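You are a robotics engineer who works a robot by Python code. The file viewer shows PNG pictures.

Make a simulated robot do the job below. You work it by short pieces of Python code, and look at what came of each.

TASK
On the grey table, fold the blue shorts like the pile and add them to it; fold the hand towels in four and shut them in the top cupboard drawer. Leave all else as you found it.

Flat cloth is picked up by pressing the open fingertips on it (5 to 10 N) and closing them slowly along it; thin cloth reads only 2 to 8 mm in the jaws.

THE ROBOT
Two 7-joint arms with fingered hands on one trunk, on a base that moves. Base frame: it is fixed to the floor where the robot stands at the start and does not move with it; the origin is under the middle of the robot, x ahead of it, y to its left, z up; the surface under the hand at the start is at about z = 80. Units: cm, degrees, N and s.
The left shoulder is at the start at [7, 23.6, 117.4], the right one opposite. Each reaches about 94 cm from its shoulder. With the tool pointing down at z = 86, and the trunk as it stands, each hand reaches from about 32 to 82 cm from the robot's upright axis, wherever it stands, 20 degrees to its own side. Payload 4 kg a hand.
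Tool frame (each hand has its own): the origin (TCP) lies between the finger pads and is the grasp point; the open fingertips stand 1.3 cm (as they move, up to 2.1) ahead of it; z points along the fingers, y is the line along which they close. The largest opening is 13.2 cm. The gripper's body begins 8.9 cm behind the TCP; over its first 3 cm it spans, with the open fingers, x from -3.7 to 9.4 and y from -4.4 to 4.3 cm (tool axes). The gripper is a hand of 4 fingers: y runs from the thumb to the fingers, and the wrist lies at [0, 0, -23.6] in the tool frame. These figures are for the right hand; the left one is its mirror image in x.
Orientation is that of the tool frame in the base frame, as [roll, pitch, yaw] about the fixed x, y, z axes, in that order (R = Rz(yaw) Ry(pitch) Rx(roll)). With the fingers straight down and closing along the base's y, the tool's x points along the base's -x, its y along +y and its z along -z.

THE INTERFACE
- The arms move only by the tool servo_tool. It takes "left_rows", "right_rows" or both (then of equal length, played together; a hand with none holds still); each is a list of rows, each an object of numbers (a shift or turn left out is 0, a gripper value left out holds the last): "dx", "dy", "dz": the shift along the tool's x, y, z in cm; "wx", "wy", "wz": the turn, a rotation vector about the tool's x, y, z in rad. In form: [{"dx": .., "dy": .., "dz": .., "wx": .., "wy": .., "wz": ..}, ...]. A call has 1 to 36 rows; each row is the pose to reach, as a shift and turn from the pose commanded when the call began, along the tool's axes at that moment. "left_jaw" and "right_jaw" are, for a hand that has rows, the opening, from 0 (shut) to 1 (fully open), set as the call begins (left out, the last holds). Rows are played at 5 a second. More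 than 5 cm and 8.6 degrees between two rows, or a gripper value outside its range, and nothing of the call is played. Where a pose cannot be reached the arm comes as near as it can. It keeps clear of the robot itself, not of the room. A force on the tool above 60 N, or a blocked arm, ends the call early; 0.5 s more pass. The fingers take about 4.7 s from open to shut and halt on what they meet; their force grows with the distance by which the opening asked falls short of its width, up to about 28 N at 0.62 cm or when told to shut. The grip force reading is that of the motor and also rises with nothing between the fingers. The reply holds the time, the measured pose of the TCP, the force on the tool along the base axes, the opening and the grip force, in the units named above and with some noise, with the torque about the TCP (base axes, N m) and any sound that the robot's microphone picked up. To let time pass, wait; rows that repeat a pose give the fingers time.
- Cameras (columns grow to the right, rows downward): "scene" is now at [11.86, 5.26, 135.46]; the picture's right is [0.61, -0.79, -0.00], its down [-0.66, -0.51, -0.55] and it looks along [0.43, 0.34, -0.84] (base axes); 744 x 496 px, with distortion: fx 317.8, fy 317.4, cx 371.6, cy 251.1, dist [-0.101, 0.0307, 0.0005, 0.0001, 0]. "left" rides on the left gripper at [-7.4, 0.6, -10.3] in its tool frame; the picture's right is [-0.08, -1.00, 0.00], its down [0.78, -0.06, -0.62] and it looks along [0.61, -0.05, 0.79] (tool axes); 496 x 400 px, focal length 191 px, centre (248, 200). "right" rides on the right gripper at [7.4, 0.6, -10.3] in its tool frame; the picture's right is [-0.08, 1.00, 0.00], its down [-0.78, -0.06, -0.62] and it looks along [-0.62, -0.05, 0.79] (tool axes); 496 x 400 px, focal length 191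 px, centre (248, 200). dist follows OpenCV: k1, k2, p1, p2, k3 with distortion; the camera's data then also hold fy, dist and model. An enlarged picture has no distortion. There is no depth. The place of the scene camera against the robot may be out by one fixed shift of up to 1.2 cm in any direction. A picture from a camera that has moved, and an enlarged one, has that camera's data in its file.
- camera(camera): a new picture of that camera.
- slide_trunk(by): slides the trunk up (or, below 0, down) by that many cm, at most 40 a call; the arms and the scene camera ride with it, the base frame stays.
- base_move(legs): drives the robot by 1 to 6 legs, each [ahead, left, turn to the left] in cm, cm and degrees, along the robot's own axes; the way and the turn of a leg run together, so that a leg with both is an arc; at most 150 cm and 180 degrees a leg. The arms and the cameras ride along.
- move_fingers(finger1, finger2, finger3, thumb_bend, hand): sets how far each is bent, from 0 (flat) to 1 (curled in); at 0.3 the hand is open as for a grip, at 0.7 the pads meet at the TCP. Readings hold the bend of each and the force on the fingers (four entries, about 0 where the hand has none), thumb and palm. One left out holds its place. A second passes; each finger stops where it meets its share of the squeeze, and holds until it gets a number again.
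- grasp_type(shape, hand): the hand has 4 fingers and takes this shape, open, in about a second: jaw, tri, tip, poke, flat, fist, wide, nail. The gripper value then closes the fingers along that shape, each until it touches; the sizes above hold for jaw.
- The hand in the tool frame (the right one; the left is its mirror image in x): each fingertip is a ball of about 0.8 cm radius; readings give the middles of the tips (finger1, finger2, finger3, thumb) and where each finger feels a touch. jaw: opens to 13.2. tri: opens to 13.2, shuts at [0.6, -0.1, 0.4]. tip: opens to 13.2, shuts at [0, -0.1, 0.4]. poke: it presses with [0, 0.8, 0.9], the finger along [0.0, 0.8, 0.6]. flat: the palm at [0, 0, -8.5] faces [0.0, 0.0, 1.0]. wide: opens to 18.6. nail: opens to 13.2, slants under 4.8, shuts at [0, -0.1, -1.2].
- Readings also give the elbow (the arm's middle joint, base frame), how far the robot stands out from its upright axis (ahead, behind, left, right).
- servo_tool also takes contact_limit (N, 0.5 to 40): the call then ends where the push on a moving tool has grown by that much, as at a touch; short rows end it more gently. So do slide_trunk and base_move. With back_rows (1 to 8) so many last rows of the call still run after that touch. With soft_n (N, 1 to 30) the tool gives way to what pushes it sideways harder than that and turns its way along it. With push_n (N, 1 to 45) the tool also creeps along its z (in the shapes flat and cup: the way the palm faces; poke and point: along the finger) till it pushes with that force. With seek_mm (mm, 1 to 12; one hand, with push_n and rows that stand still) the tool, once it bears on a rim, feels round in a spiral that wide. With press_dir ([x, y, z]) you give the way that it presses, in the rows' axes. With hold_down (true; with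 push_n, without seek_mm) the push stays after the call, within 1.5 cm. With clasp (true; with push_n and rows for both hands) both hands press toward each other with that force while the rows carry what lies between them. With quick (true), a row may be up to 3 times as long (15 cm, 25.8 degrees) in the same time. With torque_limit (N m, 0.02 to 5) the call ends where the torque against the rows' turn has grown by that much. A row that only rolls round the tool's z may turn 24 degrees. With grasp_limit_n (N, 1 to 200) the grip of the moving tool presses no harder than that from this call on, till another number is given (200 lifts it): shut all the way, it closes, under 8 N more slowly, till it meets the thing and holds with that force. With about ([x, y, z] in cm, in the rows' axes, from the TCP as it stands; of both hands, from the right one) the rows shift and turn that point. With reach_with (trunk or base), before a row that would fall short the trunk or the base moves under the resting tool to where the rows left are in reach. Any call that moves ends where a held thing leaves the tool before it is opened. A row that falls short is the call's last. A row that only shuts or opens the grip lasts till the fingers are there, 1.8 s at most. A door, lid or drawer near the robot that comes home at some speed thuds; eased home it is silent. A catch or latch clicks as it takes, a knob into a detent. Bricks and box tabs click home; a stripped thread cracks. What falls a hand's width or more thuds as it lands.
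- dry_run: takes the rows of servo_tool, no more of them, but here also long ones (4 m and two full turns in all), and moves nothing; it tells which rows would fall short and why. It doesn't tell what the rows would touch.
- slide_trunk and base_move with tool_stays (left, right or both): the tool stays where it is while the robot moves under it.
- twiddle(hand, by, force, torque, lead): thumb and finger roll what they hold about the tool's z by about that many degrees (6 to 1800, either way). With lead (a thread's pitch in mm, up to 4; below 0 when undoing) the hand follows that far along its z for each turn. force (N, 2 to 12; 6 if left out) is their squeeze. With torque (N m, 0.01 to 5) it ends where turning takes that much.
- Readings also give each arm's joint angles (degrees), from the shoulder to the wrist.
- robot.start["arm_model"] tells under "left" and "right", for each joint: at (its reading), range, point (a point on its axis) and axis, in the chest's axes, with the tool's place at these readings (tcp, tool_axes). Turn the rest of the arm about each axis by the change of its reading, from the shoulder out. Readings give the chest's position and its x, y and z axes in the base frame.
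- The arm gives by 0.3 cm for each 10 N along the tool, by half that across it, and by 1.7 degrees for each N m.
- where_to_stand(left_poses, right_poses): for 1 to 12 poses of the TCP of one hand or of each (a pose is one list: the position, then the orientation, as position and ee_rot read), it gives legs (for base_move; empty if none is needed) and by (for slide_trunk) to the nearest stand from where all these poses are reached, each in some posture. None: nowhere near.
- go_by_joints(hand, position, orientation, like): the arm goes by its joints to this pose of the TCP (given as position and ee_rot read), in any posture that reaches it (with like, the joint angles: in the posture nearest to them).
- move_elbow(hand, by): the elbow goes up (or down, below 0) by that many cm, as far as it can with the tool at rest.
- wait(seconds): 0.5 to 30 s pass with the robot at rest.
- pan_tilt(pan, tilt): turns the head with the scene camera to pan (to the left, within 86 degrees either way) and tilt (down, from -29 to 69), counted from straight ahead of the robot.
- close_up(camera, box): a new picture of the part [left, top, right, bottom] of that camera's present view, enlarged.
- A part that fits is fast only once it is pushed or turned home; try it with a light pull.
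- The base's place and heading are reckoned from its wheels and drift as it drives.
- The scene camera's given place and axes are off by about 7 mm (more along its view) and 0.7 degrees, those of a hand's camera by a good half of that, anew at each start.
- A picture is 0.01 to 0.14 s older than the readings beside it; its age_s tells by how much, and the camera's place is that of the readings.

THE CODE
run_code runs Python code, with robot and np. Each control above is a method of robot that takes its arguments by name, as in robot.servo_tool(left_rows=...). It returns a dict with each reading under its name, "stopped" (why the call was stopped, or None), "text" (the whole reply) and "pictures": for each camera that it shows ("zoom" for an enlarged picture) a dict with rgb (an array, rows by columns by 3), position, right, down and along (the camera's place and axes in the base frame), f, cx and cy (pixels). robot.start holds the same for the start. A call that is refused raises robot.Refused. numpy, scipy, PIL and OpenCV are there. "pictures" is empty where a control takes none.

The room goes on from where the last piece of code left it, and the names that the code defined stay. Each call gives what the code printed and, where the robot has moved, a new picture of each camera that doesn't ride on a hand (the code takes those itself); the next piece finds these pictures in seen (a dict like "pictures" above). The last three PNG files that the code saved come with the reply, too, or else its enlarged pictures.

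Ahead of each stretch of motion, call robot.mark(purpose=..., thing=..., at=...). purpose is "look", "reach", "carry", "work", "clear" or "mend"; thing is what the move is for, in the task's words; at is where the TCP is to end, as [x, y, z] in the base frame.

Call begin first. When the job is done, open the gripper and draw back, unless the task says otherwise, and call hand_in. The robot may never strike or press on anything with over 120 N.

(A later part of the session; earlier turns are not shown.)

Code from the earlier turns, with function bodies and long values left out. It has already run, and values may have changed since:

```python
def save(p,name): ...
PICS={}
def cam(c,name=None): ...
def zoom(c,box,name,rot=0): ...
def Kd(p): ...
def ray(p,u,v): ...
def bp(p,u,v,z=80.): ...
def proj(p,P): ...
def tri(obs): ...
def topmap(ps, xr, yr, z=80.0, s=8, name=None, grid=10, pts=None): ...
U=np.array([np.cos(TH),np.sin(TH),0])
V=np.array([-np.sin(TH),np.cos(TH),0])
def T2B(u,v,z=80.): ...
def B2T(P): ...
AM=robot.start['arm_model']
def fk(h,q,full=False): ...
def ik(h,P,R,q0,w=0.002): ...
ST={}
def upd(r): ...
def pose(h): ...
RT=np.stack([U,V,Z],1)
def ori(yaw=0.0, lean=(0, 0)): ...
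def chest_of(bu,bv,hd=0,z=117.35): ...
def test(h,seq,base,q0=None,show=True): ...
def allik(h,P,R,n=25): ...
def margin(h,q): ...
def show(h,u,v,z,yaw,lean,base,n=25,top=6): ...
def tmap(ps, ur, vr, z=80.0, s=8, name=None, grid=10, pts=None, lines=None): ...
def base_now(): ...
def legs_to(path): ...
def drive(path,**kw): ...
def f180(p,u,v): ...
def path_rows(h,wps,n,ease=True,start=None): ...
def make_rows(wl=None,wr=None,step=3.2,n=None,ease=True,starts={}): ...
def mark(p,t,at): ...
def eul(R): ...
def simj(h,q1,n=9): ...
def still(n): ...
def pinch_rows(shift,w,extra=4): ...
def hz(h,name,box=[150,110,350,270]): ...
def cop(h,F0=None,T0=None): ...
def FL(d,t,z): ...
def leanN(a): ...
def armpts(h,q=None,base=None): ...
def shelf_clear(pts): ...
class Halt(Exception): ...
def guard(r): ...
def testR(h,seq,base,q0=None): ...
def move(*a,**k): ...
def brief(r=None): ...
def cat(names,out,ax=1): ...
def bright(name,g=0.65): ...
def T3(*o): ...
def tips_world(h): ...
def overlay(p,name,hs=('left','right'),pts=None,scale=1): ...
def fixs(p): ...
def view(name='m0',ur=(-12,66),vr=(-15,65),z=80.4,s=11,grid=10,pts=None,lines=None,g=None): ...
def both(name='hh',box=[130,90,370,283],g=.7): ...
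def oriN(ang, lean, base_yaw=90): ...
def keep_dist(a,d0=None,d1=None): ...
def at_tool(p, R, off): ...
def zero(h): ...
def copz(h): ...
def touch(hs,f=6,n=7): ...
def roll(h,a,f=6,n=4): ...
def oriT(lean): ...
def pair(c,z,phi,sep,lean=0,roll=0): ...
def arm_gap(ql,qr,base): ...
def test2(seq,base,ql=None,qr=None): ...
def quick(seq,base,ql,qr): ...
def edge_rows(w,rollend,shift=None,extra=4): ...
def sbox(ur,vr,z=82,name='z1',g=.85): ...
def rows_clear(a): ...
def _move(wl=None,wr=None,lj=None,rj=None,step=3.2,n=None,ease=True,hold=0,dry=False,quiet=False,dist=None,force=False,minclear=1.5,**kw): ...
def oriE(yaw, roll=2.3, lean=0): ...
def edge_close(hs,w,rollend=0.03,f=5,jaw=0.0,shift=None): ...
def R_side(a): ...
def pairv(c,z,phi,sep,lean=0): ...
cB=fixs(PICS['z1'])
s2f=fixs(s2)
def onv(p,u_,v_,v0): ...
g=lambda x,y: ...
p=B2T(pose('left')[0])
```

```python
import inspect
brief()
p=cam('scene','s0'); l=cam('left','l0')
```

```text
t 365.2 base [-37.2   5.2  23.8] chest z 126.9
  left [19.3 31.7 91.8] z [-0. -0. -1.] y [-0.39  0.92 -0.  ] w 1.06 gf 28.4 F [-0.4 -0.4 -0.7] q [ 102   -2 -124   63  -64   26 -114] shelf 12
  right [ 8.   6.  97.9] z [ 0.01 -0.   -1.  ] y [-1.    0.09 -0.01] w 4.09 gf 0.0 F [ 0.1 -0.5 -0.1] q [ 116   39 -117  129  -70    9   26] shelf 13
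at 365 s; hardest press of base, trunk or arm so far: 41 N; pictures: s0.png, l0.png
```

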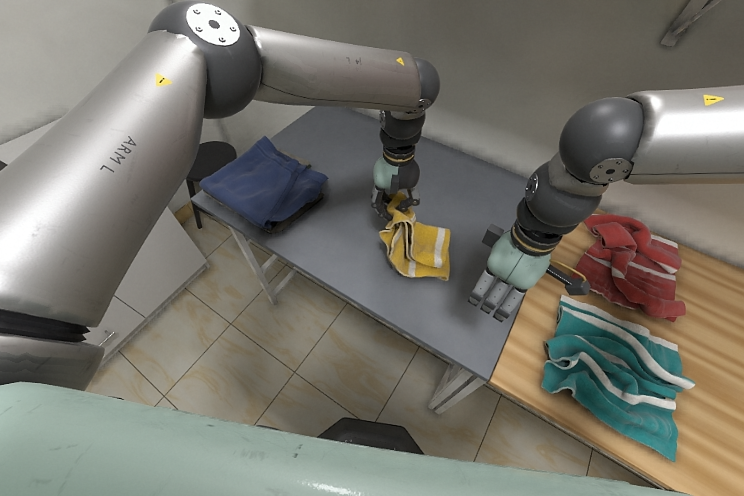

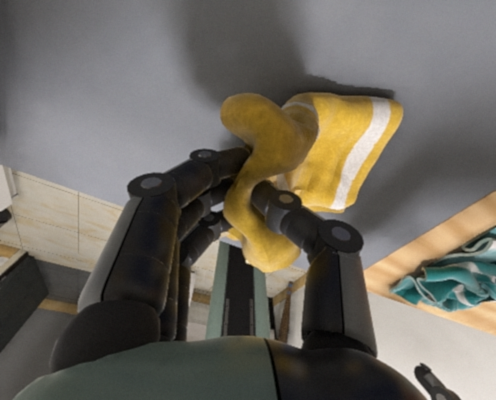

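```python
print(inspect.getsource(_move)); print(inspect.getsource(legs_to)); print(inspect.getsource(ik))
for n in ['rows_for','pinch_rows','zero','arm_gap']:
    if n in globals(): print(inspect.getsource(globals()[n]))
zoom('scene',[340,160,490,300],'z0')
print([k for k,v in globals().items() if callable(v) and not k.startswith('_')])
```

```text
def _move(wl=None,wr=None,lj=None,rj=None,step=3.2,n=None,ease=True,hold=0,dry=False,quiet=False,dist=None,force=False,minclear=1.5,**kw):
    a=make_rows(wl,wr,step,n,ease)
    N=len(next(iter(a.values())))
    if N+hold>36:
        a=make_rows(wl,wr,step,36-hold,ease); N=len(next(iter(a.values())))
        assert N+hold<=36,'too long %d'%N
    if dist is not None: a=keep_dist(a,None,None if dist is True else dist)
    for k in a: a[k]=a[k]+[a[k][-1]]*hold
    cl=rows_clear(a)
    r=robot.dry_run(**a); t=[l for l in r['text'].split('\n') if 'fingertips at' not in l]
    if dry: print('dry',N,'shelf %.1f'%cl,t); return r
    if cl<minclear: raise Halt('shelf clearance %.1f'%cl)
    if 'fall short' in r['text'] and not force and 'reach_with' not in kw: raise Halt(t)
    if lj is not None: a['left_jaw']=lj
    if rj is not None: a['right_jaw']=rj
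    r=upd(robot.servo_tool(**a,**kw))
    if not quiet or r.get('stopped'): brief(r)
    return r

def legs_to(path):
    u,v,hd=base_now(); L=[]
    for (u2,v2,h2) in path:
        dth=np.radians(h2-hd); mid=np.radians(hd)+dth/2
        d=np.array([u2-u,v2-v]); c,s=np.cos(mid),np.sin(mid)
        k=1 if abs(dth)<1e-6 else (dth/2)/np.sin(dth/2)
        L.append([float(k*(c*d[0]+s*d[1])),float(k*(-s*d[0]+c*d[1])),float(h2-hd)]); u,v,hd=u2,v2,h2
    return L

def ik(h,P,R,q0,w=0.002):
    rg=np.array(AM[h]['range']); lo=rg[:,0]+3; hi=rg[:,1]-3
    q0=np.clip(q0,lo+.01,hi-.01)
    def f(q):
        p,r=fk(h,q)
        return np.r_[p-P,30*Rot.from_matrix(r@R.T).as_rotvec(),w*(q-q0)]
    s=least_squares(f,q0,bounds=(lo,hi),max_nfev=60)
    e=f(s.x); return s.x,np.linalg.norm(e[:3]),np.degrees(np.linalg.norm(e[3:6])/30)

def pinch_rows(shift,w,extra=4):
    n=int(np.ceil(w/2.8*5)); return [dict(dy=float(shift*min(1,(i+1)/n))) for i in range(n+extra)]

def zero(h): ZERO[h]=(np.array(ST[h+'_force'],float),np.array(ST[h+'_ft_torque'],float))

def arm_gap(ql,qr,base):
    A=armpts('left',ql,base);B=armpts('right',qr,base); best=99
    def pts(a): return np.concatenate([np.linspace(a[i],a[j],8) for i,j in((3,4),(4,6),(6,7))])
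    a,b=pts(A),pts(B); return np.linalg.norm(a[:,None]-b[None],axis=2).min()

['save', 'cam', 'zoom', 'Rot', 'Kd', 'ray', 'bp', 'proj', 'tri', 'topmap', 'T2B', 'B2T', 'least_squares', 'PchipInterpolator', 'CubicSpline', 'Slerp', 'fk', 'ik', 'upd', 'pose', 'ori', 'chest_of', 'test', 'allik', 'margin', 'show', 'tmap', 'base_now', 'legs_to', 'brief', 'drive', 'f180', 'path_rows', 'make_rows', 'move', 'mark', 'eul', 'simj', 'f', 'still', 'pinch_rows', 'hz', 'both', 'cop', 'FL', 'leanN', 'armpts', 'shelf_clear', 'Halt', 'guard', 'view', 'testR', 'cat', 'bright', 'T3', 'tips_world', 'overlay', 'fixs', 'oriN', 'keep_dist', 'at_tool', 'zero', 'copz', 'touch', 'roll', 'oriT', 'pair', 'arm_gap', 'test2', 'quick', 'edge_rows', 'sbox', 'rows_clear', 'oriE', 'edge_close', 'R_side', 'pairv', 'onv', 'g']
at 365 s; hardest press of base, trunk or arm so far: 41 N; pictures: z0.png
```

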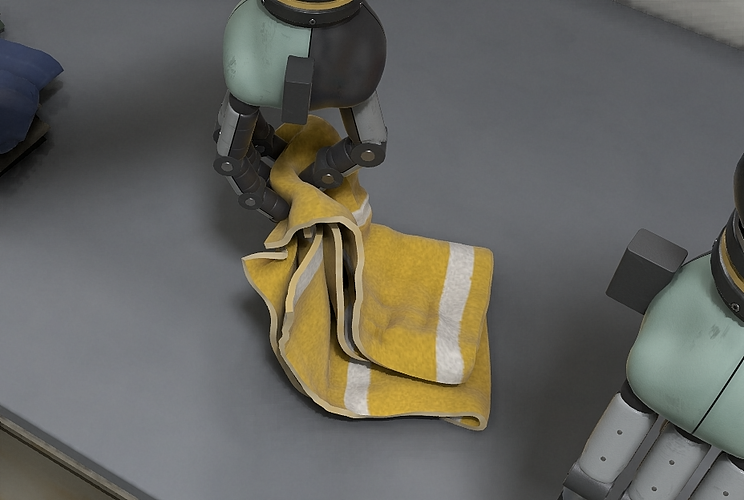

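```python
mark('carry','yellow hand towel',(2,34,108))
R=pose('left')[1]
move(wl=[((15,28,102),R),((2,34,108),R)],step=2.6)
cam('scene','s0'); zoom('scene',[200,100,480,340],'z0'); cam('left','l0')
```

```text
t 369.0 base [-37.2   5.2  23.8] chest z 126.8
  left [  2.  34. 108.] z [-0.  0. -1.] y [-0.39  0.92  0.  ] w 0.99 gf 27.2 F [-0.3 -0.3 -1.7] q [ 128   25 -116  113  -69   28  -96] shelf 25
  right [ 8.   6.  97.9] z [ 0. -0. -1.] y [-1.    0.09 -0.01] w 4.09 gf 0.1 F [ 0.2 -0.5 -0.3] q [ 116   39 -117  129  -70   10   26] shelf 13
at 371 s; hardest press of base, trunk or arm so far: 41 N; pictures: scene, s0.png, z0.png, l0.png
```

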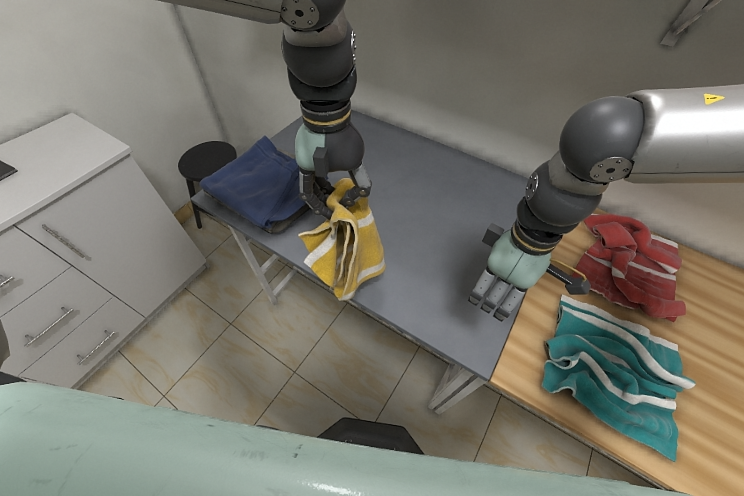

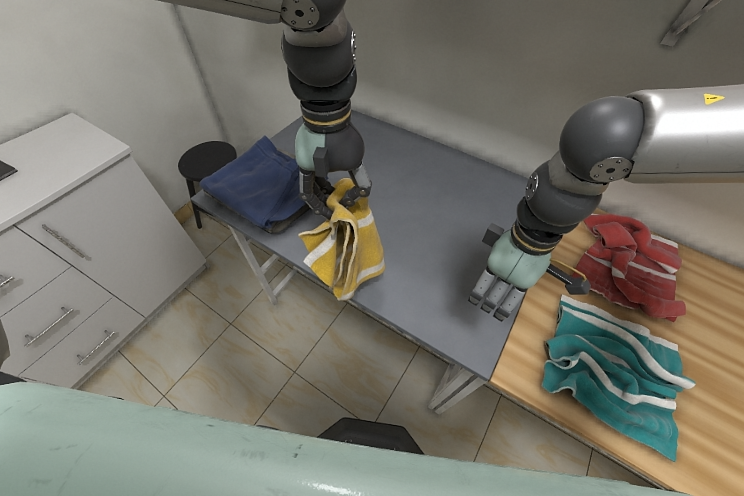

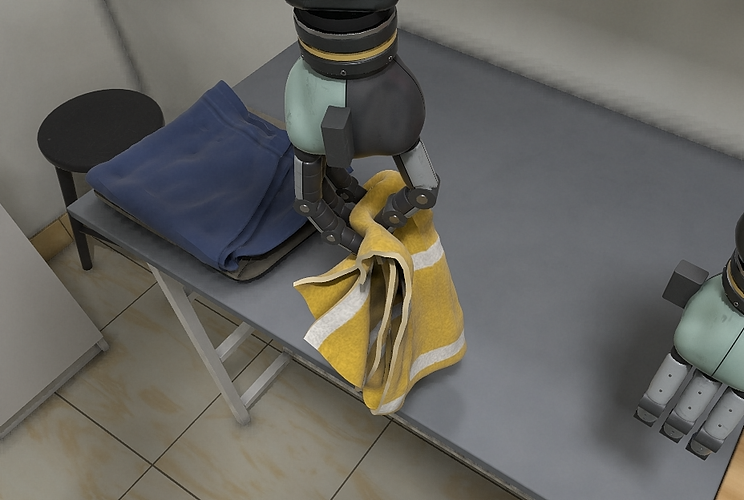

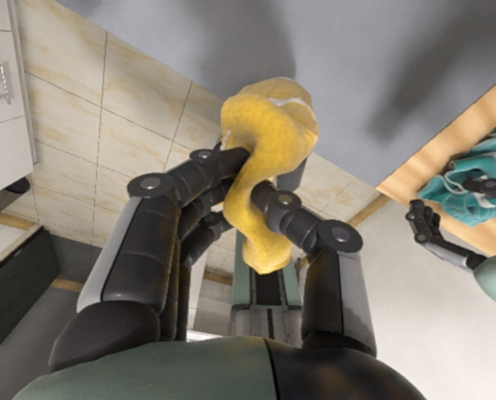

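```python
print({k:v for k,v in ST.items() if 'stand' in k or 'trunk' in k or 'chest' in k})
print(AM['right']['range'])
print(robot.start.keys())
# handle grasp: tool points +v, leaning down by a; fingers above (y up)
def R_handle(a,up=True):
    z=np.array([0,np.cos(np.radians(a)),-np.sin(np.radians(a))])
    y=np.array([0,np.sin(np.radians(a)),np.cos(np.radians(a))])*(1 if up else -1)
    x=np.cross(y,z); return RT@np.c_[x,y,z]
for base in [(-62,56,90,112),(-62,56,90,100),(-66,60,90,105)]:
  for a in (20,45):
    for up in (True,False):
        print(base,a,up)
        testR('right',[((-54.5,110,75),R_handle(a,up)),((-54.5,128.8,66),R_handle(a,up)),((-54.5,112,66),R_handle(a,up)),((-54.5,98,66),R_handle(a,up))],base)
```

```text
{'trunk travel left (down, up)': [-74.9, 19.1], 'stands out': [58.0, 29.0, 43.0, 51.0], 'chest position': [4.22, -5.19, 126.85], 'chest axes': [[0.6721, 0.7405, -0.0036], [-0.7405, 0.6721, 0.0004], [0.0027, 0.0024, 1.0]], 'hardest press of base, trunk or arm so far': '41 N'}
[[-66.0, 170.0], [-23.0, 147.0], [-147.0, 147.0], [2.0, 144.0], [-84.0, 84.0], [-115.0, 115.0], [-172.0, 172.0]]
dict_keys(['stopped', 'text', 'clock', 'left_position', 'left_ee_rot', 'left_force', 'left_ft_torque', 'left_width', 'left_gripper_force', 'left_shape', 'left_bend', 'left_finger forces', 'left_fingertips', 'left_joint angles', 'left_elbow', 'right_position', 'right_ee_rot', 'right_force', 'right_ft_torque', 'right_width', 'right_gripper_force', 'right_shape', 'right_bend', 'right_finger forces', 'right_fingertips', 'right_joint angles', 'right_elbow', 'trunk travel left (down, up)', 'robot x, y, heading', 'stands out', 'chest position', 'chest axes', 'head pan, tilt', 'pictures', 'arm_model'])
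(-62, 56, 90, 112) 20 True
  right [-54.5 110.   75. ] [ 19.  24. -78. 114.  78. -44.   1.] err 0.0 0.0 elbow [-27.  74.  81.] shelf 66
  right [-54.5 128.8  66. ] [ 27.  13. -60.  71.  37. -32.  34.] err 0.0 0.0 elbow [-33.  80.  82.] shelf 66
  right [-54.5 112.   66. ] [ 10.  21. -68.  98.  60. -32.  16.] err 0.0 0.0 elbow [-29.  70.  79.] shelf 66
  right [-54.5  98.   66. ] [ -5.  23. -75. 110.  75. -21.   4.] err 0.0 0.0 elbow [-27.  61.  79.] shelf 66
(-62, 56, 90, 112) 20 False
  right [-54.5 110.   75. ] [  73.   23. -116.  116.  -57.  -98.   -9.] err 0.0 0.0 elbow [-28.  94. 101.] shelf 60
  right [-54.5 128.8  66. ] [  80.    6. -144.   75.   -2.  -63.  -34.] err 0.0 0.0 elbow [-36.  97. 104.] shelf 66
  right [-54.5 112.   66. ] [  80.    7. -144.  102.  -22.  -90.  -15.] err 0.0 0.0 elbow [-36.  97. 103.] shelf 66
  right [-54.5  98.   66. ] [  69.    8. -144.  115.  -19. -112.  -19.] err 0.0 0.0 elbow [-35.  95.  97.] shelf 66
(-62, 56, 90, 112) 45 True
  right [-54.5 110.   75. ] [ 28.  32. -59. 122.  -8. -86.  72.] err 0.0 0.0 elbow [-22.  79.  86.] shelf 63
  right [-54.5 128.8  66. ] [ 40.  18. -58.  76. -10. -58.  67.] err 0.0 0.0 elbow [-30.  86.  87.] shelf 66
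  right [-54.5 112.   66. ] [ 37.  34. -79. 108.   7. -74.  74.] err 0.0 0.0 elbow [-22.  82.  88.] shelf 62
  right [-54.5  98.   66. ] [  63.   31. -123.  125.    4.  -89.  113.] err 0.0 0.0 elbow [-22.  90.  97.] shelf 58
(-62, 56, 90, 112) 45 False
  right [-54.5 110.   75. ] [ 102.    9. -130.  119.  -65.  -50.   21.] err 0.0 0.0 elbow [-35.  97. 117.] shelf 62
  right [-54.5 128.8  66. ] [  92.    2. -144.   75.  -28.  -29.  -13.] err 0.0 0.0 elbow [-39.  98. 111.] shelf 66
  right [-54.5 112.   66. ] [  93.    6. -139.  106.  -47.  -53.    8.] err 0.0 0.0 elbow [-37.  98. 112.] shelf 65
  right [-54.5  98.   66. ] [  90.  -13. -144.  121.  -81.  -56.   60.] err 0.6 1.8 elbow [-48.  96. 109.] shelf 66
(-62, 56, 90, 100) 20 True
  right [-54.5 110.   75. ] [  81.   35. -112.  133.  -11.  -96.  119.] err 0.0 0.0 elbow [-21.  93.  94.] shelf 58
  right [-54.5 128.8  66. ] [  84.   23. -123.   93.    1.  -66.  119.] err 0.0 0.0 elbow [-27.  96.  95.] shelf 63
  right [-54.5 112.   66. ] [  90.   20. -137.  120.    1.  -92.  132.] err 0.0 0.0 elbow [-28.  97.  98.] shelf 62
  right [-54.5  98.   66. ] [  86.   13. -143.  135.   -0. -112.  141.] err 1.0 2.3 elbow [-32.  97.  95.] shelf 67
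(-62, 56, 90, 100) 20 False
  right [-54.5 110.   75. ] [ 122.  -20. -144.  130.  -81.  -50.   71.] err 1.3 3.5 elbow [-52.  91. 115.] shelf 70
  right [-54.5 128.8  66. ] [ 100.    5. -144.   92.  -30.  -61.   -8.] err 0.0 0.0 elbow [-37.  98. 104.] shelf 68
  right [-54.5 112.   66. ] [  84.   24. -125.  120.  -29.  -93.  -30.] err 0.0 0.0 elbow [-27.  96.  95.] shelf 62
  right [-54.5  98.   66. ] [  86.   13. -143.  135.   -0. -112.  -39.] err 1.0 2.3 elbow [-32.  97.  95.] shelf 67
(-62, 56, 90, 100) 45 True
  right [-54.5 110.   75. ] [ 85.  36. -87. 125. -81. -48. 169.] err 3.0 7.6 elbow [-21.  93.  97.] shelf 56
  right [-54.5 128.8  66. ] [ 83.  22. -99.  85. -52. -43. 141.] err 0.0 0.0 elbow [-28.  96.  96.] shelf 63
  right [-54.5 112.   66. ] [ 72.  29. -88. 116. -81. -62. 169.] err 0.9 2.1 elbow [-24.  93.  90.] shelf 63
  right [-54.5  98.   66. ] [  17.   31.  -55.  140.  -34. -102.   95.] err 0.0 0.0 elbow [-22.  74.  71.] shelf 70
(-62, 56, 90, 100) 45 False
  right [-54.5 110.   75. ] [ 117.   14. -120.  128.  -73.  -35.   24.] err 0.0 0.0 elbow [-33.  94. 114.] shelf 60
  right [-54.5 128.8  66. ] [ 105.    9. -135.   87.  -39.  -27.  -12.] err 0.0 0.0 elbow [-35.  97. 107.] shelf 64
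  right [-54.5 112.   66. ] [ 110.    7. -133.  119.  -59.  -43.   19.] err 0.0 0.0 elbow [-36.  96. 110.] shelf 64
  right [-54.5  98.   66. ] [ 113.  -20. -135.  139.  -81.  -41.   74.] err 0.0 0.1 elbow [-52.  93. 111.] shelf 70
(-66, 60, 90, 105) 20 True
  right [-54.5 110.   75. ] [  87.   32. -127.  135.  -25. -101.  145.] err 0.0 0.0 elbow [-26.  98. 101.] shelf 58
  right [-54.5 128.8  66. ] [  91.   17. -144.   97.    3.  -70.  138.] err 0.0 0.0 elbow [-34. 101. 103.] shelf 65
  right [-54.5 112.   66. ] [  88.   17. -144.  121.  -20.  -97.  160.] err 0.0 0.0 elbow [-34. 101. 101.] shelf 66
  right [-54.5  98.   66. ] [  79.   18. -144.  133.  -20. -112.  159.] err 2.1 5.0 elbow [-33. 100.  96.] shelf 68
(-66, 60, 90, 105) 20 False
  right [-54.5 110.   75. ] [  75.   37. -112.  135.  -43. -102.  -30.] err 0.0 0.0 elbow [-24.  95.  96.] shelf 59
  right [-54.5 128.8  66. ] [  91.   17. -144.   97.    3.  -70.  -42.] err 0.0 0.0 elbow [-34. 101. 103.] shelf 65
  right [-54.5 112.   66. ] [  88.   17. -144.  121.  -20.  -97.  -20.] err 0.0 0.0 elbow [-34. 101. 101.] shelf 66
  right [-54.5  98.   66. ] [  79.   18. -144.  133.  -20. -112.  -21.] err 2.1 5.0 elbow [-33. 100.  96.] shelf 68
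(-66, 60, 90, 105) 45 True
  right [-54.5 110.   75. ] [ 73.  43. -86. 133. -81. -59. 169.] err 2.5 6.3 elbow [-21.  94.  97.] shelf 56
  right [-54.5 128.8  66. ] [  77.   31. -100.   94.  -44.  -49.  136.] err 0.0 0.0 elbow [-27.  98.  97.] shelf 62
  right [-54.5 112.   66. ] [ 62.  35. -88. 121. -81. -71. 169.] err 0.1 0.2 elbow [-25.  94.  91.] shelf 63
  right [-54.5  98.   66. ] [ 19.  41. -63. 141. -57. -98. 126.] err 0.0 0.0 elbow [-22.  78.  79.] shelf 68
(-66, 60, 90, 105) 45 False
  right [-54.5 110.   75. ] [ 110.   15. -126.  135.  -77.  -46.   32.] err 0.0 0.0 elbow [-36. 100. 115.] shelf 63
  right [-54.5 128.8  66. ] [ 102.   14. -139.   95.  -34.  -36.  -14.] err 0.0 0.0 elbow [-36. 101. 110.] shelf 64
  right [-54.5 112.   66. ] [ 102.   11. -137.  123.  -60.  -55.   20.] err 0.0 0.0 elbow [-37. 101. 110.] shelf 66
  right [-54.5  98.   66. ] [ 105.  -20. -144.  140.  -81.  -49.   78.] err 1.4 4.2 elbow [-56.  99. 111.] shelf 72
at 371 s; hardest press of base, trunk or arm so far: 41 N; pictures: none, as the robot has not moved
```

```python
mark('carry','yellow hand towel',(-70.5,103.5,108))
r=drive([(-60,56,90)]); guard(r)
p=fixs(cam('scene','s0')); cam('right','r0'); cam('left','l0')
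```

```text
t 374.5 base [-59.8  56.5  90.9] chest z 126.8
  left [-71.1 103.7 107.9] z [-0. -0. -1.] y [-1.  0.  0.] w 0.56 gf 8.6 F [ 0.3 -0.3 -1.1] q [ 128   25 -116  113  -69   28  -96] shelf 96
  right [-43.1  98.3  97.9] z [ 0.01  0.   -1.  ] y [-0.47 -0.88 -0.01] w 4.09 gf 0.2 F [ 0.5 -0.3 -0.1] q [ 116   39 -117  129  -70   10   26] shelf 42
   | cut short: leg 1
at 377 s; hardest press of base, trunk or arm so far: 41 N; pictures: scene, s0.png, r0.png, l0.png
```

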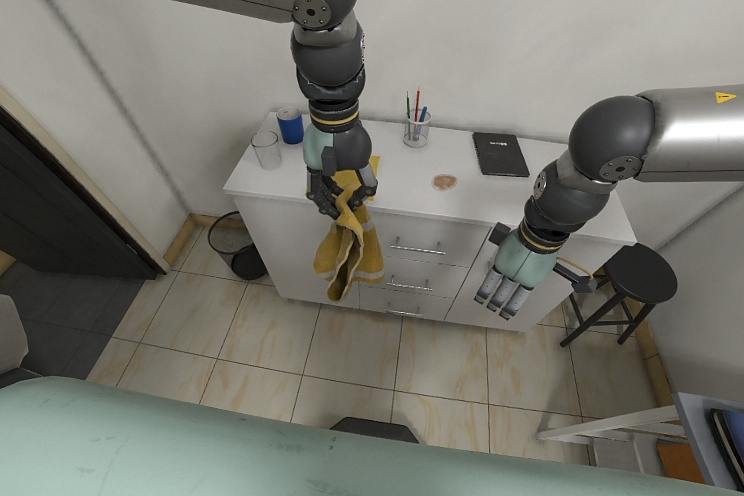

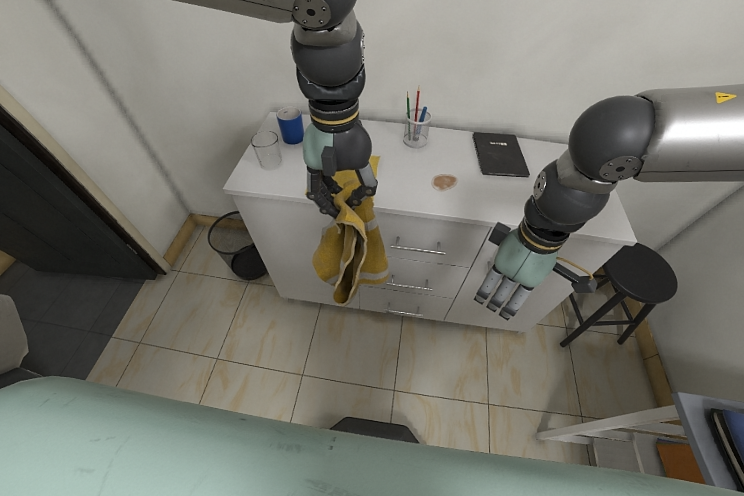

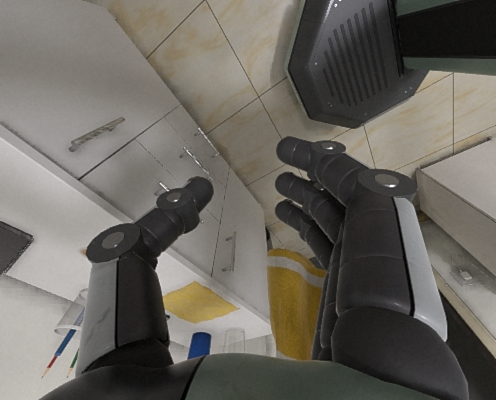

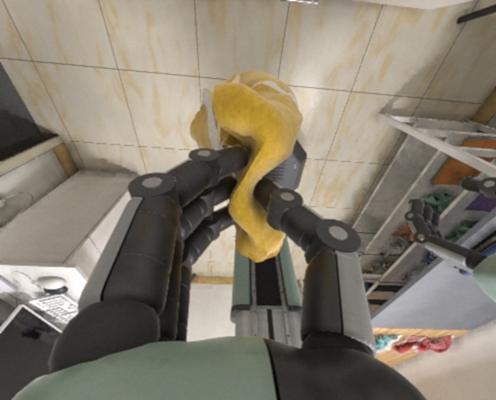

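```python
print(r['text'])
zoom('scene',[280,130,430,320],'z0'); bright('z0',.7)
zoom('left',[150,50,350,280],'z1'); bright('z1',.7)
zoom('right',[220,220,380,400],'z2'); bright('z2',.7)
```

```text
clock: 374.5
left_position: [-67.12, 70.93, 107.94]
left_ee_rot: [180.0, -0.1, -66.3]
left_force: [0.4, -0.2, -1.1]
left_ft_torque: [0.01, 0.08, -0.05]
left_width: 0.56
left_gripper_force: 8.6
left_shape: jaw
left_bend: [0.72, 0.67, 0.71, 0.67]
left_finger forces: [0.0, 0.0, 0.0, 0.0, 0.0, 0.0]
left_fingertips: [[-2.26, 0.45, 0.38], [-0.03, 1.33, 0.62], [2.33, 0.48, 0.41], [-0.02, -1.13, 0.2]]
left_joint angles: [128.2, 25.1, -115.7, 112.9, -69.0, 28.2, -95.9]
left_elbow: [-84.2, 47.81, 146.01]
right_position: [-39.32, 77.34, 97.89]
right_ee_rot: [-179.7, -0.2, -4.4]
right_force: [0.6, -0.1, -0.1]
right_ft_torque: [0.0, 0.11, -0.01]
right_width: 4.09
right_gripper_force: 0.2
right_shape: jaw
right_bend: [0.58, 0.58, 0.58, 0.58]
right_finger forces: [0.0, 0.1, 0.1, 0.1, 0.1, 0.0]
right_fingertips: [[2.27, 2.74, 0.54], [0.02, 2.86, 0.49], [-2.25, 2.77, 0.45], [0.08, -2.95, 0.29]]
right_joint angles: [116.4, 38.7, -117.0, 128.7, -70.1, 9.5, 26.0]
right_elbow: [-12.61, 80.91, 138.39]
trunk travel left (down, up): [-74.8, 19.2]
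robot x, y, heading: [-37.71, 32.32, 114.7]
stands out: [58.0, 29.0, 43.0, 51.0]
chest position: [-37.84, 32.81, 126.84]
chest axes: [[-0.4199, 0.9075, -0.0037], [-0.9076, -0.4199, 0.0001], [-0.0014, 0.0034, 1.0]]
head pan, tilt: [8.0, 54.9]
hardest press of base, trunk or arm so far: 41 N
stops so far: 1
cut short: leg 1
at 380 s; hardest press of base, trunk or arm so far: 41 N; pictures: z0.png, z1.png, z2.png
```

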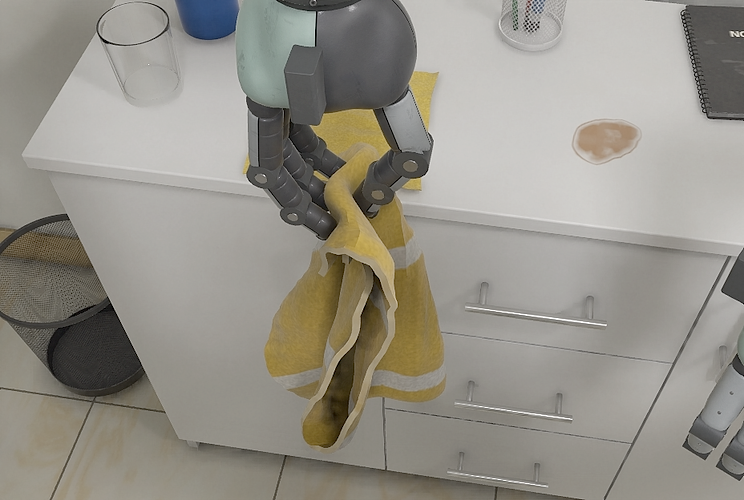

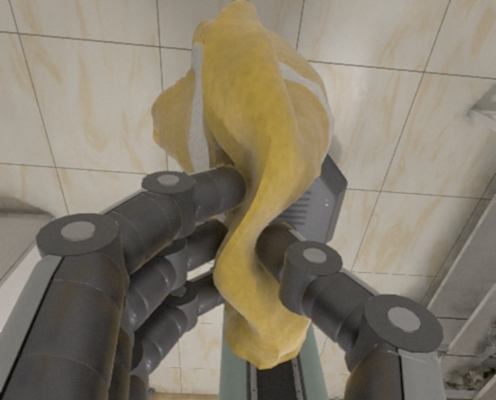

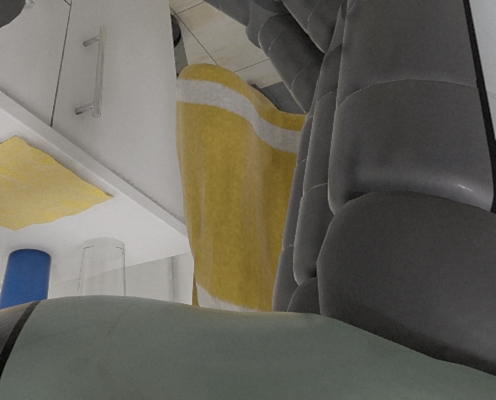

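```python
print(r['stopped'])
zoom('scene',[300,180,410,310],'z0'); bright('z0',.6)
zoom('left',[170,55,320,180],'z1'); bright('z1',.6)
```

```text
None
at 380 s; hardest press of base, trunk or arm so far: 41 N; pictures: z0.png, z1.png
```

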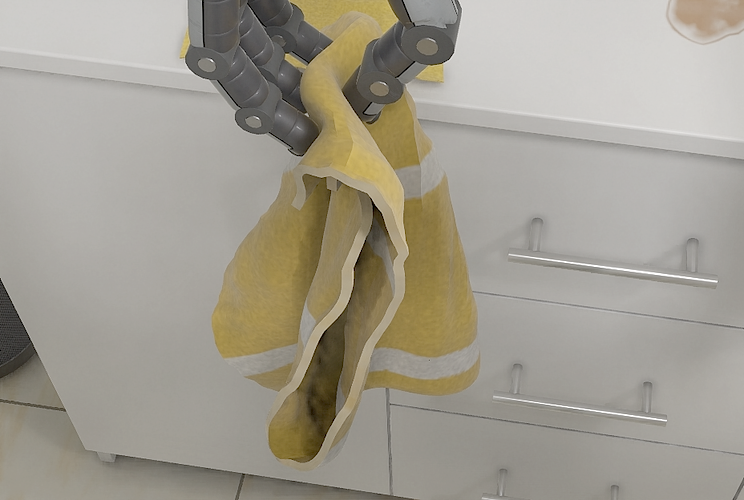

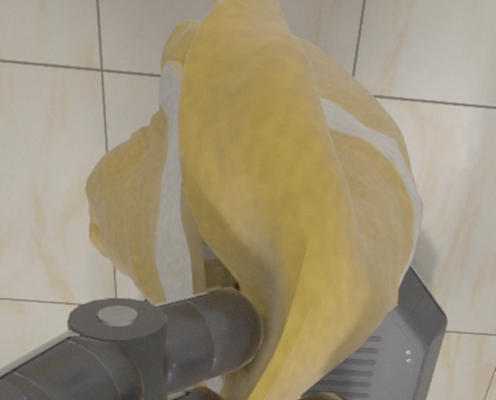

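```python
PICS['cs']=fixs(robot.camera(camera='scene')['pictures']['scene'])
q=fixs(zoom('scene',[350,195,530,345],'cz')); PICS['cz']=q; bright('cz',.7)
q2=zoom('right',[50,60,270,290],'cr'); bright('cr',.6)
```

```text
at 380 s; hardest press of base, trunk or arm so far: 41 N; pictures: cz.png, cr.png
```

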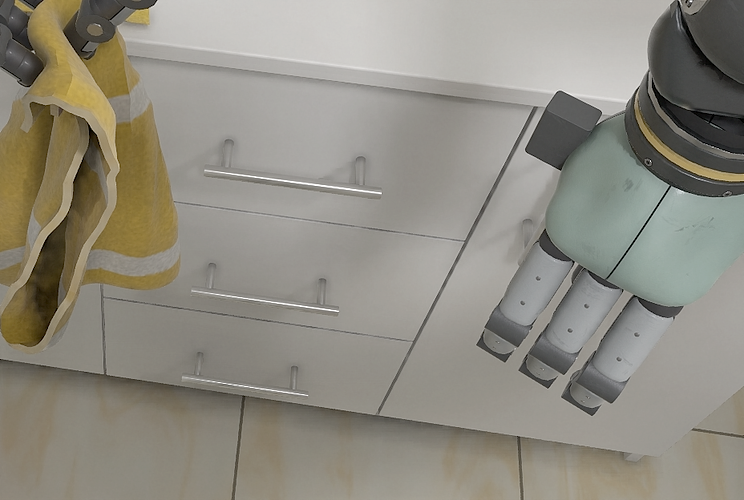

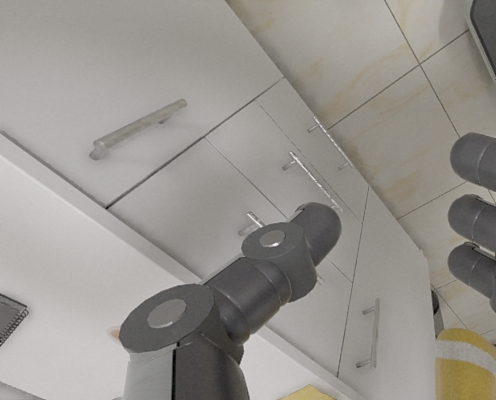

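```python
cz,cr=PICS['cz'],PICS['cr']
for n,a,b in [('top right',(535,107),(106,208)),('d1/d2 right',(465,241),(205,137)),('d2/d3 right',(412,341),(256,99)),('bottom right',(378,415),(284,77)),('bottom left',(105,375),(369,186)),
              ('h1 right end',(381,194),(249,213)),('h2 right end',(338,311),(291,153)),('h2 left end',(192,291),(341,210)),('h3 right',(308,395),(314,118))]:
    print(n,T3((cz,*a),(cr,*b)))
for v0 in (127,128.8,130.5):
    print(v0,onv(cz,205,172,v0),onv(cz,381,194,v0),'post roots',onv(cz,229,144,v0+3.2),onv(cz,360,160,v0+3.2))
```

```text
top right (array([-35.9, 127.8,  80.6]), array([0.1, 0.1]))
d1/d2 right (array([-36.2, 127.8,  60.3]), array([0.3, 0.3]))
d2/d3 right (array([-36.3, 128.8,  36.9]), array([0.5, 0.5]))
bottom right (array([-36.1, 129.1,  15. ]), array([0.9, 0.9]))
bottom left (array([-73.3, 129.4,  14.4]), array([0.8, 0.8]))
h1 right end (array([-46.3, 124.7,  70.3]), array([0.2, 0.2]))
h2 right end (array([-46.6, 124.9,  48.6]), array([0.5, 0.5]))
h2 left end (array([-62.3, 125.9,  46.7]), array([0.5, 0.5]))
h3 right (array([-46.7, 125.5,  25.7]), array([0.7, 0.7]))
127 [-62.2 127.   66.8] [-45.7 127.   66.8] post roots [-60.3 130.2  67.3] [-47.9 130.2  67.4]
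128.8 [-62.2 128.8  64.3] [-45.3 128.8  64.3] post roots [-60.3 132.   65. ] [-47.5 132.   65.1]
130.5 [-62.3 130.5  61.9] [-44.8 130.5  62. ] post roots [-60.3 133.7  62.8] [-47.2 133.7  62.9]
at 380 s; hardest press of base, trunk or arm so far: 41 N; pictures: none, as the robot has not moved
```

```python
RH=R_handle(30,False)
b4=base_now()+(ST['chest position'][2],)
testR('right',[((-54.3,113,77),RH),((-54.3,126,69.7),RH),((-54.3,110,69.7),RH),((-54.3,94,69.7),RH)],b4)
RL=pose('left')[1]
move(wl=[((-84,101,112),RL)],wr=[((-54.3,112,78),RH)],dry=True)
```

```text
right [-54.3 113.   77. ] [  80.   -3. -144.   94.  -55.  -72.   20.] err 0.0 0.0 elbow [-40.  98. 119.] shelf 61
  right [-54.3 126.   69.7] [  69.    1. -144.   60.   -8.  -53.  -29.] err 0.0 0.0 elbow [-38.  95. 112.] shelf 61
  right [-54.3 110.   69.7] [  62.   10. -144.   86.   29.  -77.  -65.] err 0.0 0.0 elbow [-32.  93. 109.] shelf 60
  right [-54.3  94.   69.7] [  57.    4. -144.  100.  -22. -101.  -14.] err 0.0 0.0 elbow [-36.  92. 106.] shelf 61
dry 14 shelf 42.4 ['every row is in reach']
at 380 s; hardest press of base, trunk or arm so far: 41 N; pictures: scene
```

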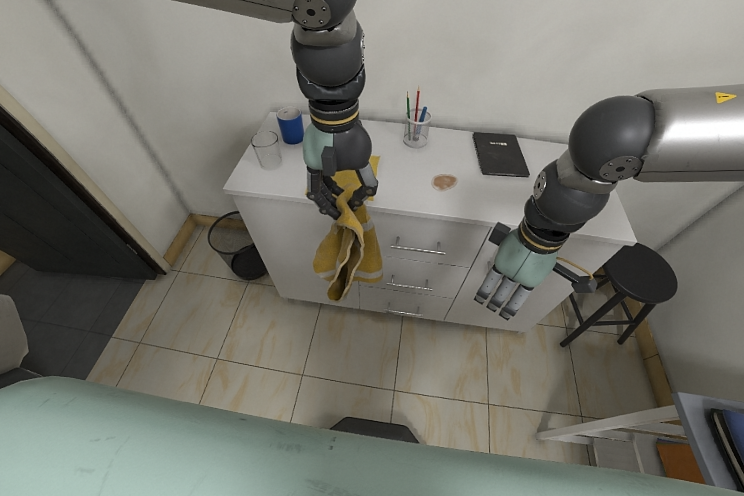

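```python
mark('reach','top cupboard drawer handle',(-54.3,125.5,69.8))
move(wl=[((-84,101,112),RL)],wr=[((-54.3,113.5,77),RH)],lj=0.0,rj=0.27,n=16)
p=cam('right','r0'); bright('r0',.7); PICS['cs']=fixs(robot.camera(camera='scene')['pictures']['scene']); q=fixs(zoom('scene',[350,195,530,345],'cz')); PICS['cz']=q; bright('cz',.7)
```

```text
t 384.3 base [-59.8  56.5  90.9] chest z 126.8
  left [-84. 101. 112.] z [-0.  0. -1.] y [-1.  0.  0.] w 0.26 gf 28.1 F [ 0.1 -0.6 -1.5] q [ 142   43 -126  121  -74   32 -110] shelf 99
  right [-54.4 113.5  77. ] z [ 0.    0.87 -0.5 ] y [-0.   -0.5  -0.87] w 3.56 gf 0.1 F [ 0.  -0.2  0.2] q [  80    0 -142   95  -50  -74   13] shelf 61
at 387 s; hardest press of base, trunk or arm so far: 41 N; pictures: scene, r0.png, cz.png
```

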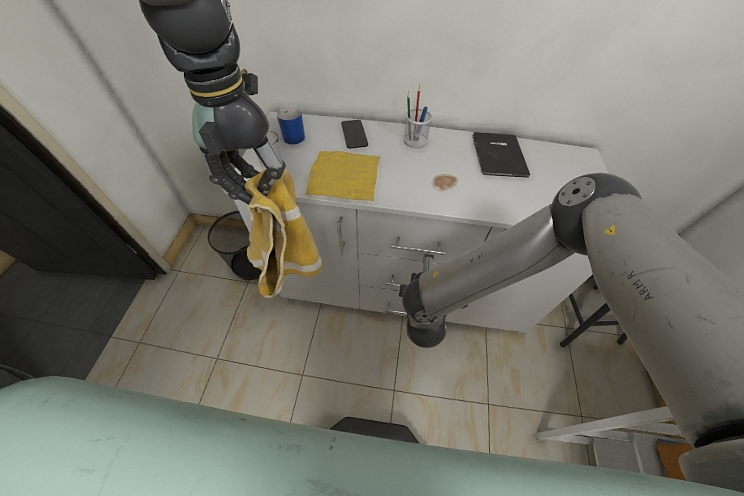

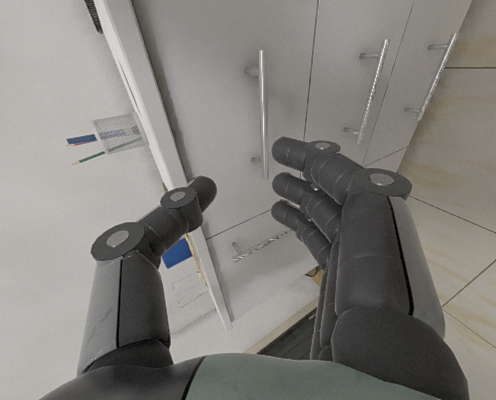

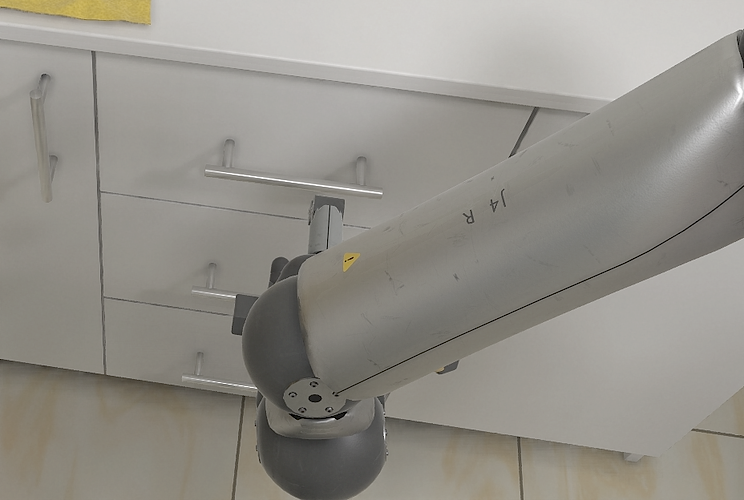

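```python
r0=PICS['r0']; z=zoom('right',[200,40,330,190],'cr2'); bright('cr2',.7)
print('right end',T3((cz,381,194),(r0,262,51)),T3((cr,249,213),(r0,262,51)),T3((cz,381,194),(cr,249,213),(r0,262,51)))
print('left end',T3((cz,205,172),(r0,266,178)))
print('post roots',T3((cz,360,160),(r0,250,70)),T3((cz,229,144),(r0,255,161)))
print('h2',T3((cz,338,311),(r0,386,40)),T3((cr,291,153),(r0,386,40)),T3((cz,192,291),(r0,359,143)))
```

```text
right end (array([-46.6, 126.1,  67.7]), array([0.7, 0.7])) (array([-47.3, 128.4,  65.9]), array([0.1, 0.1])) (array([-46.7, 126.3,  67.8]), array([0.7, 0.5, 0.7]))
left end (array([-62.3, 125.6,  68. ]), array([0.4, 0.4]))
post roots (array([-48.4, 130.2,  66.9]), array([0.7, 0.7])) (array([-60.7, 129.1,  68. ]), array([0.7, 0.7]))
h2 (array([-47.3, 121.5,  53.4]), array([0.2, 0.2])) (array([-47.6, 128.5,  41.9]), array([0.4, 0.4])) (array([-62.2, 124.6,  47.6]), array([0.2, 0.2]))
at 387 s; hardest press of base, trunk or arm so far: 41 N; pictures: cr2.png
```

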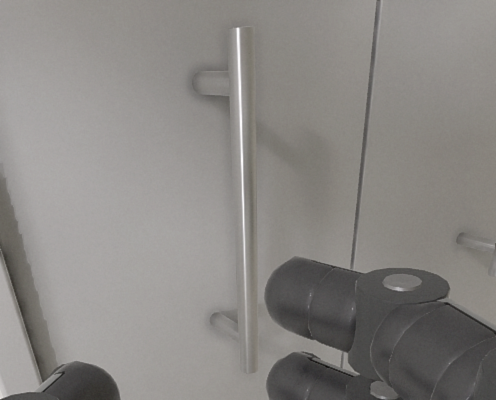

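```python
z2=PICS['cr2']
def barfit(p,a,b,L):
    o,r1=ray(p,*a); _,r2=ray(p,*b)
    t=np.linalg.lstsq(np.c_[r1,-r2],L*U,rcond=None)[0]; return B2T(o+t[0]*r1).round(1),B2T(o+t[1]*r2).round(1)
print(barfit(z2,(241,28),(251,372),16))
move(wr=[((-54.5,121.3,71.0),RH)],step=2.0)
z3=zoom('right',[130,10,370,260],'cr3'); bright('cr3',.7)
```

```text
(array([-47.1, 125.7,  67.6]), array([-63.1, 125.7,  67.6]))
t 388.8 base [-59.8  56.5  90.9] chest z 126.9
  left [-84. 101. 112.] z [-0.  0. -1.] y [-1.  0.  0.] w 0.26 gf 28.2 F [ 0.4 -0.4 -1.2] q [ 142   43 -126  121  -74   32 -110] shelf 99
  right [-54.5 121.3  71. ] z [-0.    0.87 -0.5 ] y [ 0.   -0.5  -0.87] w 3.56 gf 0.1 F [ 0.  -0.2  0.1] q [  73    1 -146   74  -14  -62  -20] shelf 61
at 389 s; hardest press of base, trunk or arm so far: 41 N; pictures: scene, cr3.png
```

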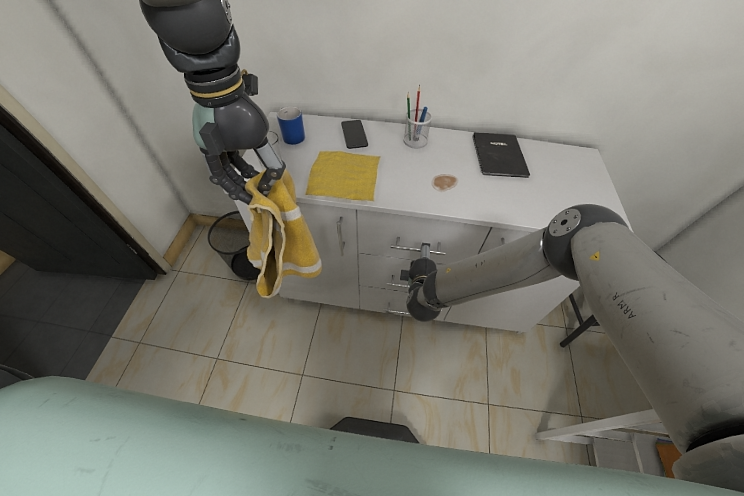

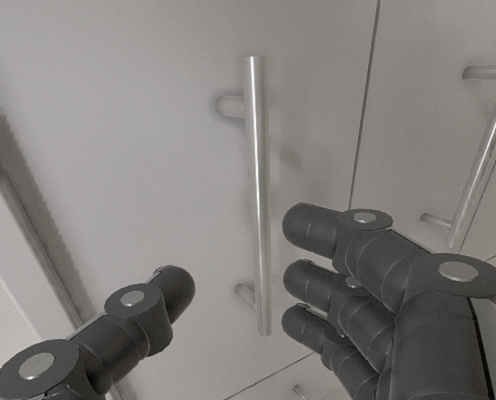

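```python
z3=PICS['cr3']
print('left end',T3((z2,251,372),(z3,265,335)),'right end',T3((z2,241,28),(z3,254,57)))
print('post roots',T3((z2,221,322),(z3,243,292)),T3((z2,200,83),(z3,223,105)))
for L in (15.5,16,16.5,17): print(L,barfit(z2,(241,28),(251,372),L),barfit(z3,(254,57),(265,335),L))
```

```text
left end (array([-64.3, 127.3,  66.6]), array([0., 0.])) right end (array([-47. , 125.2,  67.8]), array([0.1, 0.1]))
post roots (array([-62.4, 131.1,  66.3]), array([0., 0.])) (array([-49.3, 133.7,  65.1]), array([0.1, 0.1]))
15.5 (array([-47.1, 125. ,  68. ]), array([-62.6, 125. ,  68. ])) (array([-46.9, 125.6,  67.5]), array([-62.4, 125.6,  67.6]))
16 (array([-47.1, 125.7,  67.6]), array([-63.1, 125.7,  67.6])) (array([-46.9, 126. ,  67.3]), array([-62.9, 126.1,  67.3]))
16.5 (array([-47.1, 126.4,  67.1]), array([-63.6, 126.4,  67.1])) (array([-46.9, 126.5,  67. ]), array([-63.4, 126.5,  67.1]))
17 (array([-47.1, 127. ,  66.7]), array([-64.1, 127. ,  66.7])) (array([-46.9, 126.9,  66.7]), array([-63.9, 127. ,  66.8]))
at 389 s; hardest press of base, trunk or arm so far: 41 N; pictures: none, as the robot has not moved
```

```python
move(wr=[((-55.0,124.3,67.9),RH),((-55.3,127.3,66.1),RH)],rj=0.21,step=1.5,contact_limit=5)
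cam('right','r0'); bright('r0',.7)
r=guard(upd(robot.servo_tool(right_rows=still(6),right_jaw=0.02))); brief(r); print(ST['right_fingertips'],ST['right_finger forces'])
zoom('right',[130,60,370,310],'cr4'); bright('cr4',.7)
```

```text
t 393.1 base [-59.8  56.5  90.9] chest z 126.9
  left [-84. 101. 112.] z [-0.  0. -1.] y [-1.  0.  0.] w 0.26 gf 28.2 F [ 0.2 -0.4 -1.4] q [ 142   43 -126  121  -74   32 -110] shelf 99
  right [-55.1 127.3  66. ] z [ 0.    0.87 -0.5 ] y [ 0.01 -0.5  -0.87] w 2.64 gf 0.0 F [ 0.  -0.2  0.1] q [  61   -2 -143   46   -4  -47  -33] shelf 61
t 395.7 base [-59.8  56.5  90.9] chest z 126.8
  left [-84.  101.  111.9] z [-0.  0. -1.] y [-1.  0.  0.] w 0.26 gf 27.8 F [ 0.4 -0.5 -1.2] q [ 142   43 -126  121  -74   32 -110] shelf 99
  right [-55.2 127.6  66. ] z [ 0.    0.87 -0.5 ] y [ 0.01 -0.5  -0.87] w 0.82 gf 25.4 F [-0.3  5.7  0.1] q [  61   -2 -143   45   -4  -47  -34] shelf 61
   | right_touch: [[2.32, 0.58, 0.1], [0.09, 0.61, 0.04], [-2.29, 0.63, 0.1], [-0.01, -0.38, -0.12]]
[[2.3, 1.0, 0.49], [-0.01, 0.94, 0.34], [-2.26, 0.98, 0.43], [0.02, -1.09, 0.23]] [6.9, 6.6, 6.8, 0.1, 19.7, 0.0]
at 396 s; hardest press of base, trunk or arm so far: 41 N; pictures: scene, r0.png, cr4.png
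```

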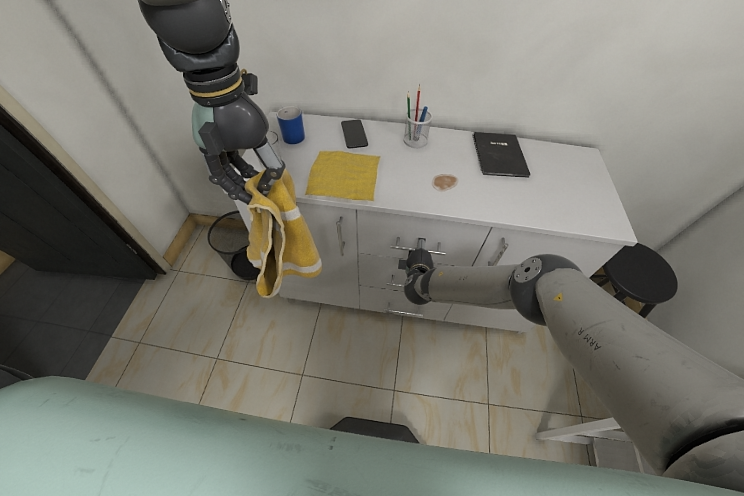

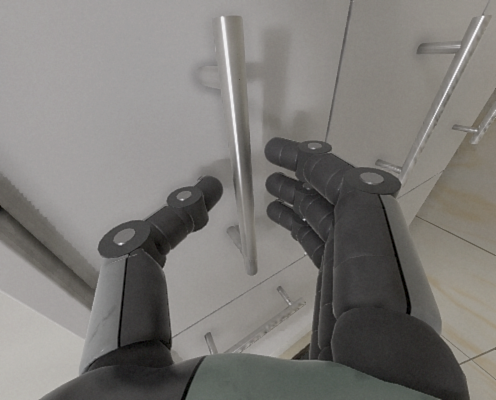

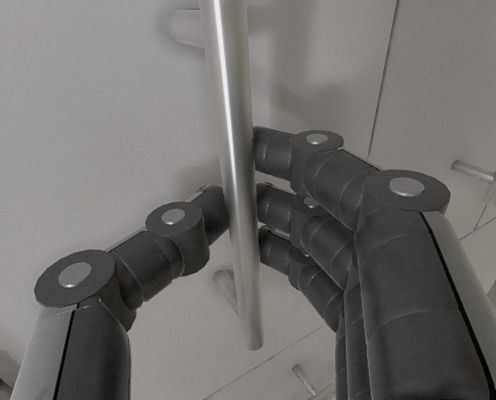

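```python
mark('work','top cupboard drawer',(-55.2,97,66))
move(wr=[((-55.2,95,66),RH)],dry=True)
move(wr=[((-55.2,105,66),RH)],step=1.6,soft_n=8)
cam('right','r0'); bright('r0',.7)
```

```text
dry 13 shelf 60.9 ['every row is in reach']
t 399.1 base [-59.8  56.4  90.9] chest z 126.9 STOPPED: stopped in row 15 (right hand): the held thing left the tool; the commanded pose is now the measured one
  left [-84. 101. 112.] z [-0.  0. -1.] y [-1.  0.  0.] w 0.26 gf 27.7 F [ 0.3 -0.7 -1.2] q [ 142   43 -126  121  -74   32 -110] shelf 99
  right [-55.2 109.9  66.1] z [-0.    0.87 -0.5 ] y [-0.   -0.5  -0.87] w 0.26 gf 0.0 F [ 0.2 -0.4  0.1] q [  63    3 -147   80    0  -76  -32] shelf 61
   | stopped in row 15 (right hand): the held thing left the tool; the commanded pose is now the measured one
Traceback (most recent call last):
  File "code130", line 3, in <module>
    move(wr=[((-55.2,105,66),RH)],step=1.6,soft_n=8)
    ~~~~^^^^^^^^^^^^^^^^^^^^^^^^^^^^^^^^^^^^^^^^^^^^
  File "code38", line 5, in move
    return r if k.get('dry') else guard(r)
                                  ~~~~~^^^
  File "code28", line 14, in guard
    if r.get('stopped') and 'contact' not in str(r['stopped']) and 'touch' not in str(r['stopped']): raise Halt(r['stopped'])
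                                                                                                     ^^^^^^^^^^^^^^^^^^^^^^^^
Halt: stopped in row 15 (right hand): the held thing left the tool; the commanded pose is now the measured one
at 400 s; hardest press of base, trunk or arm so far: 41 N; pictures: scene
```

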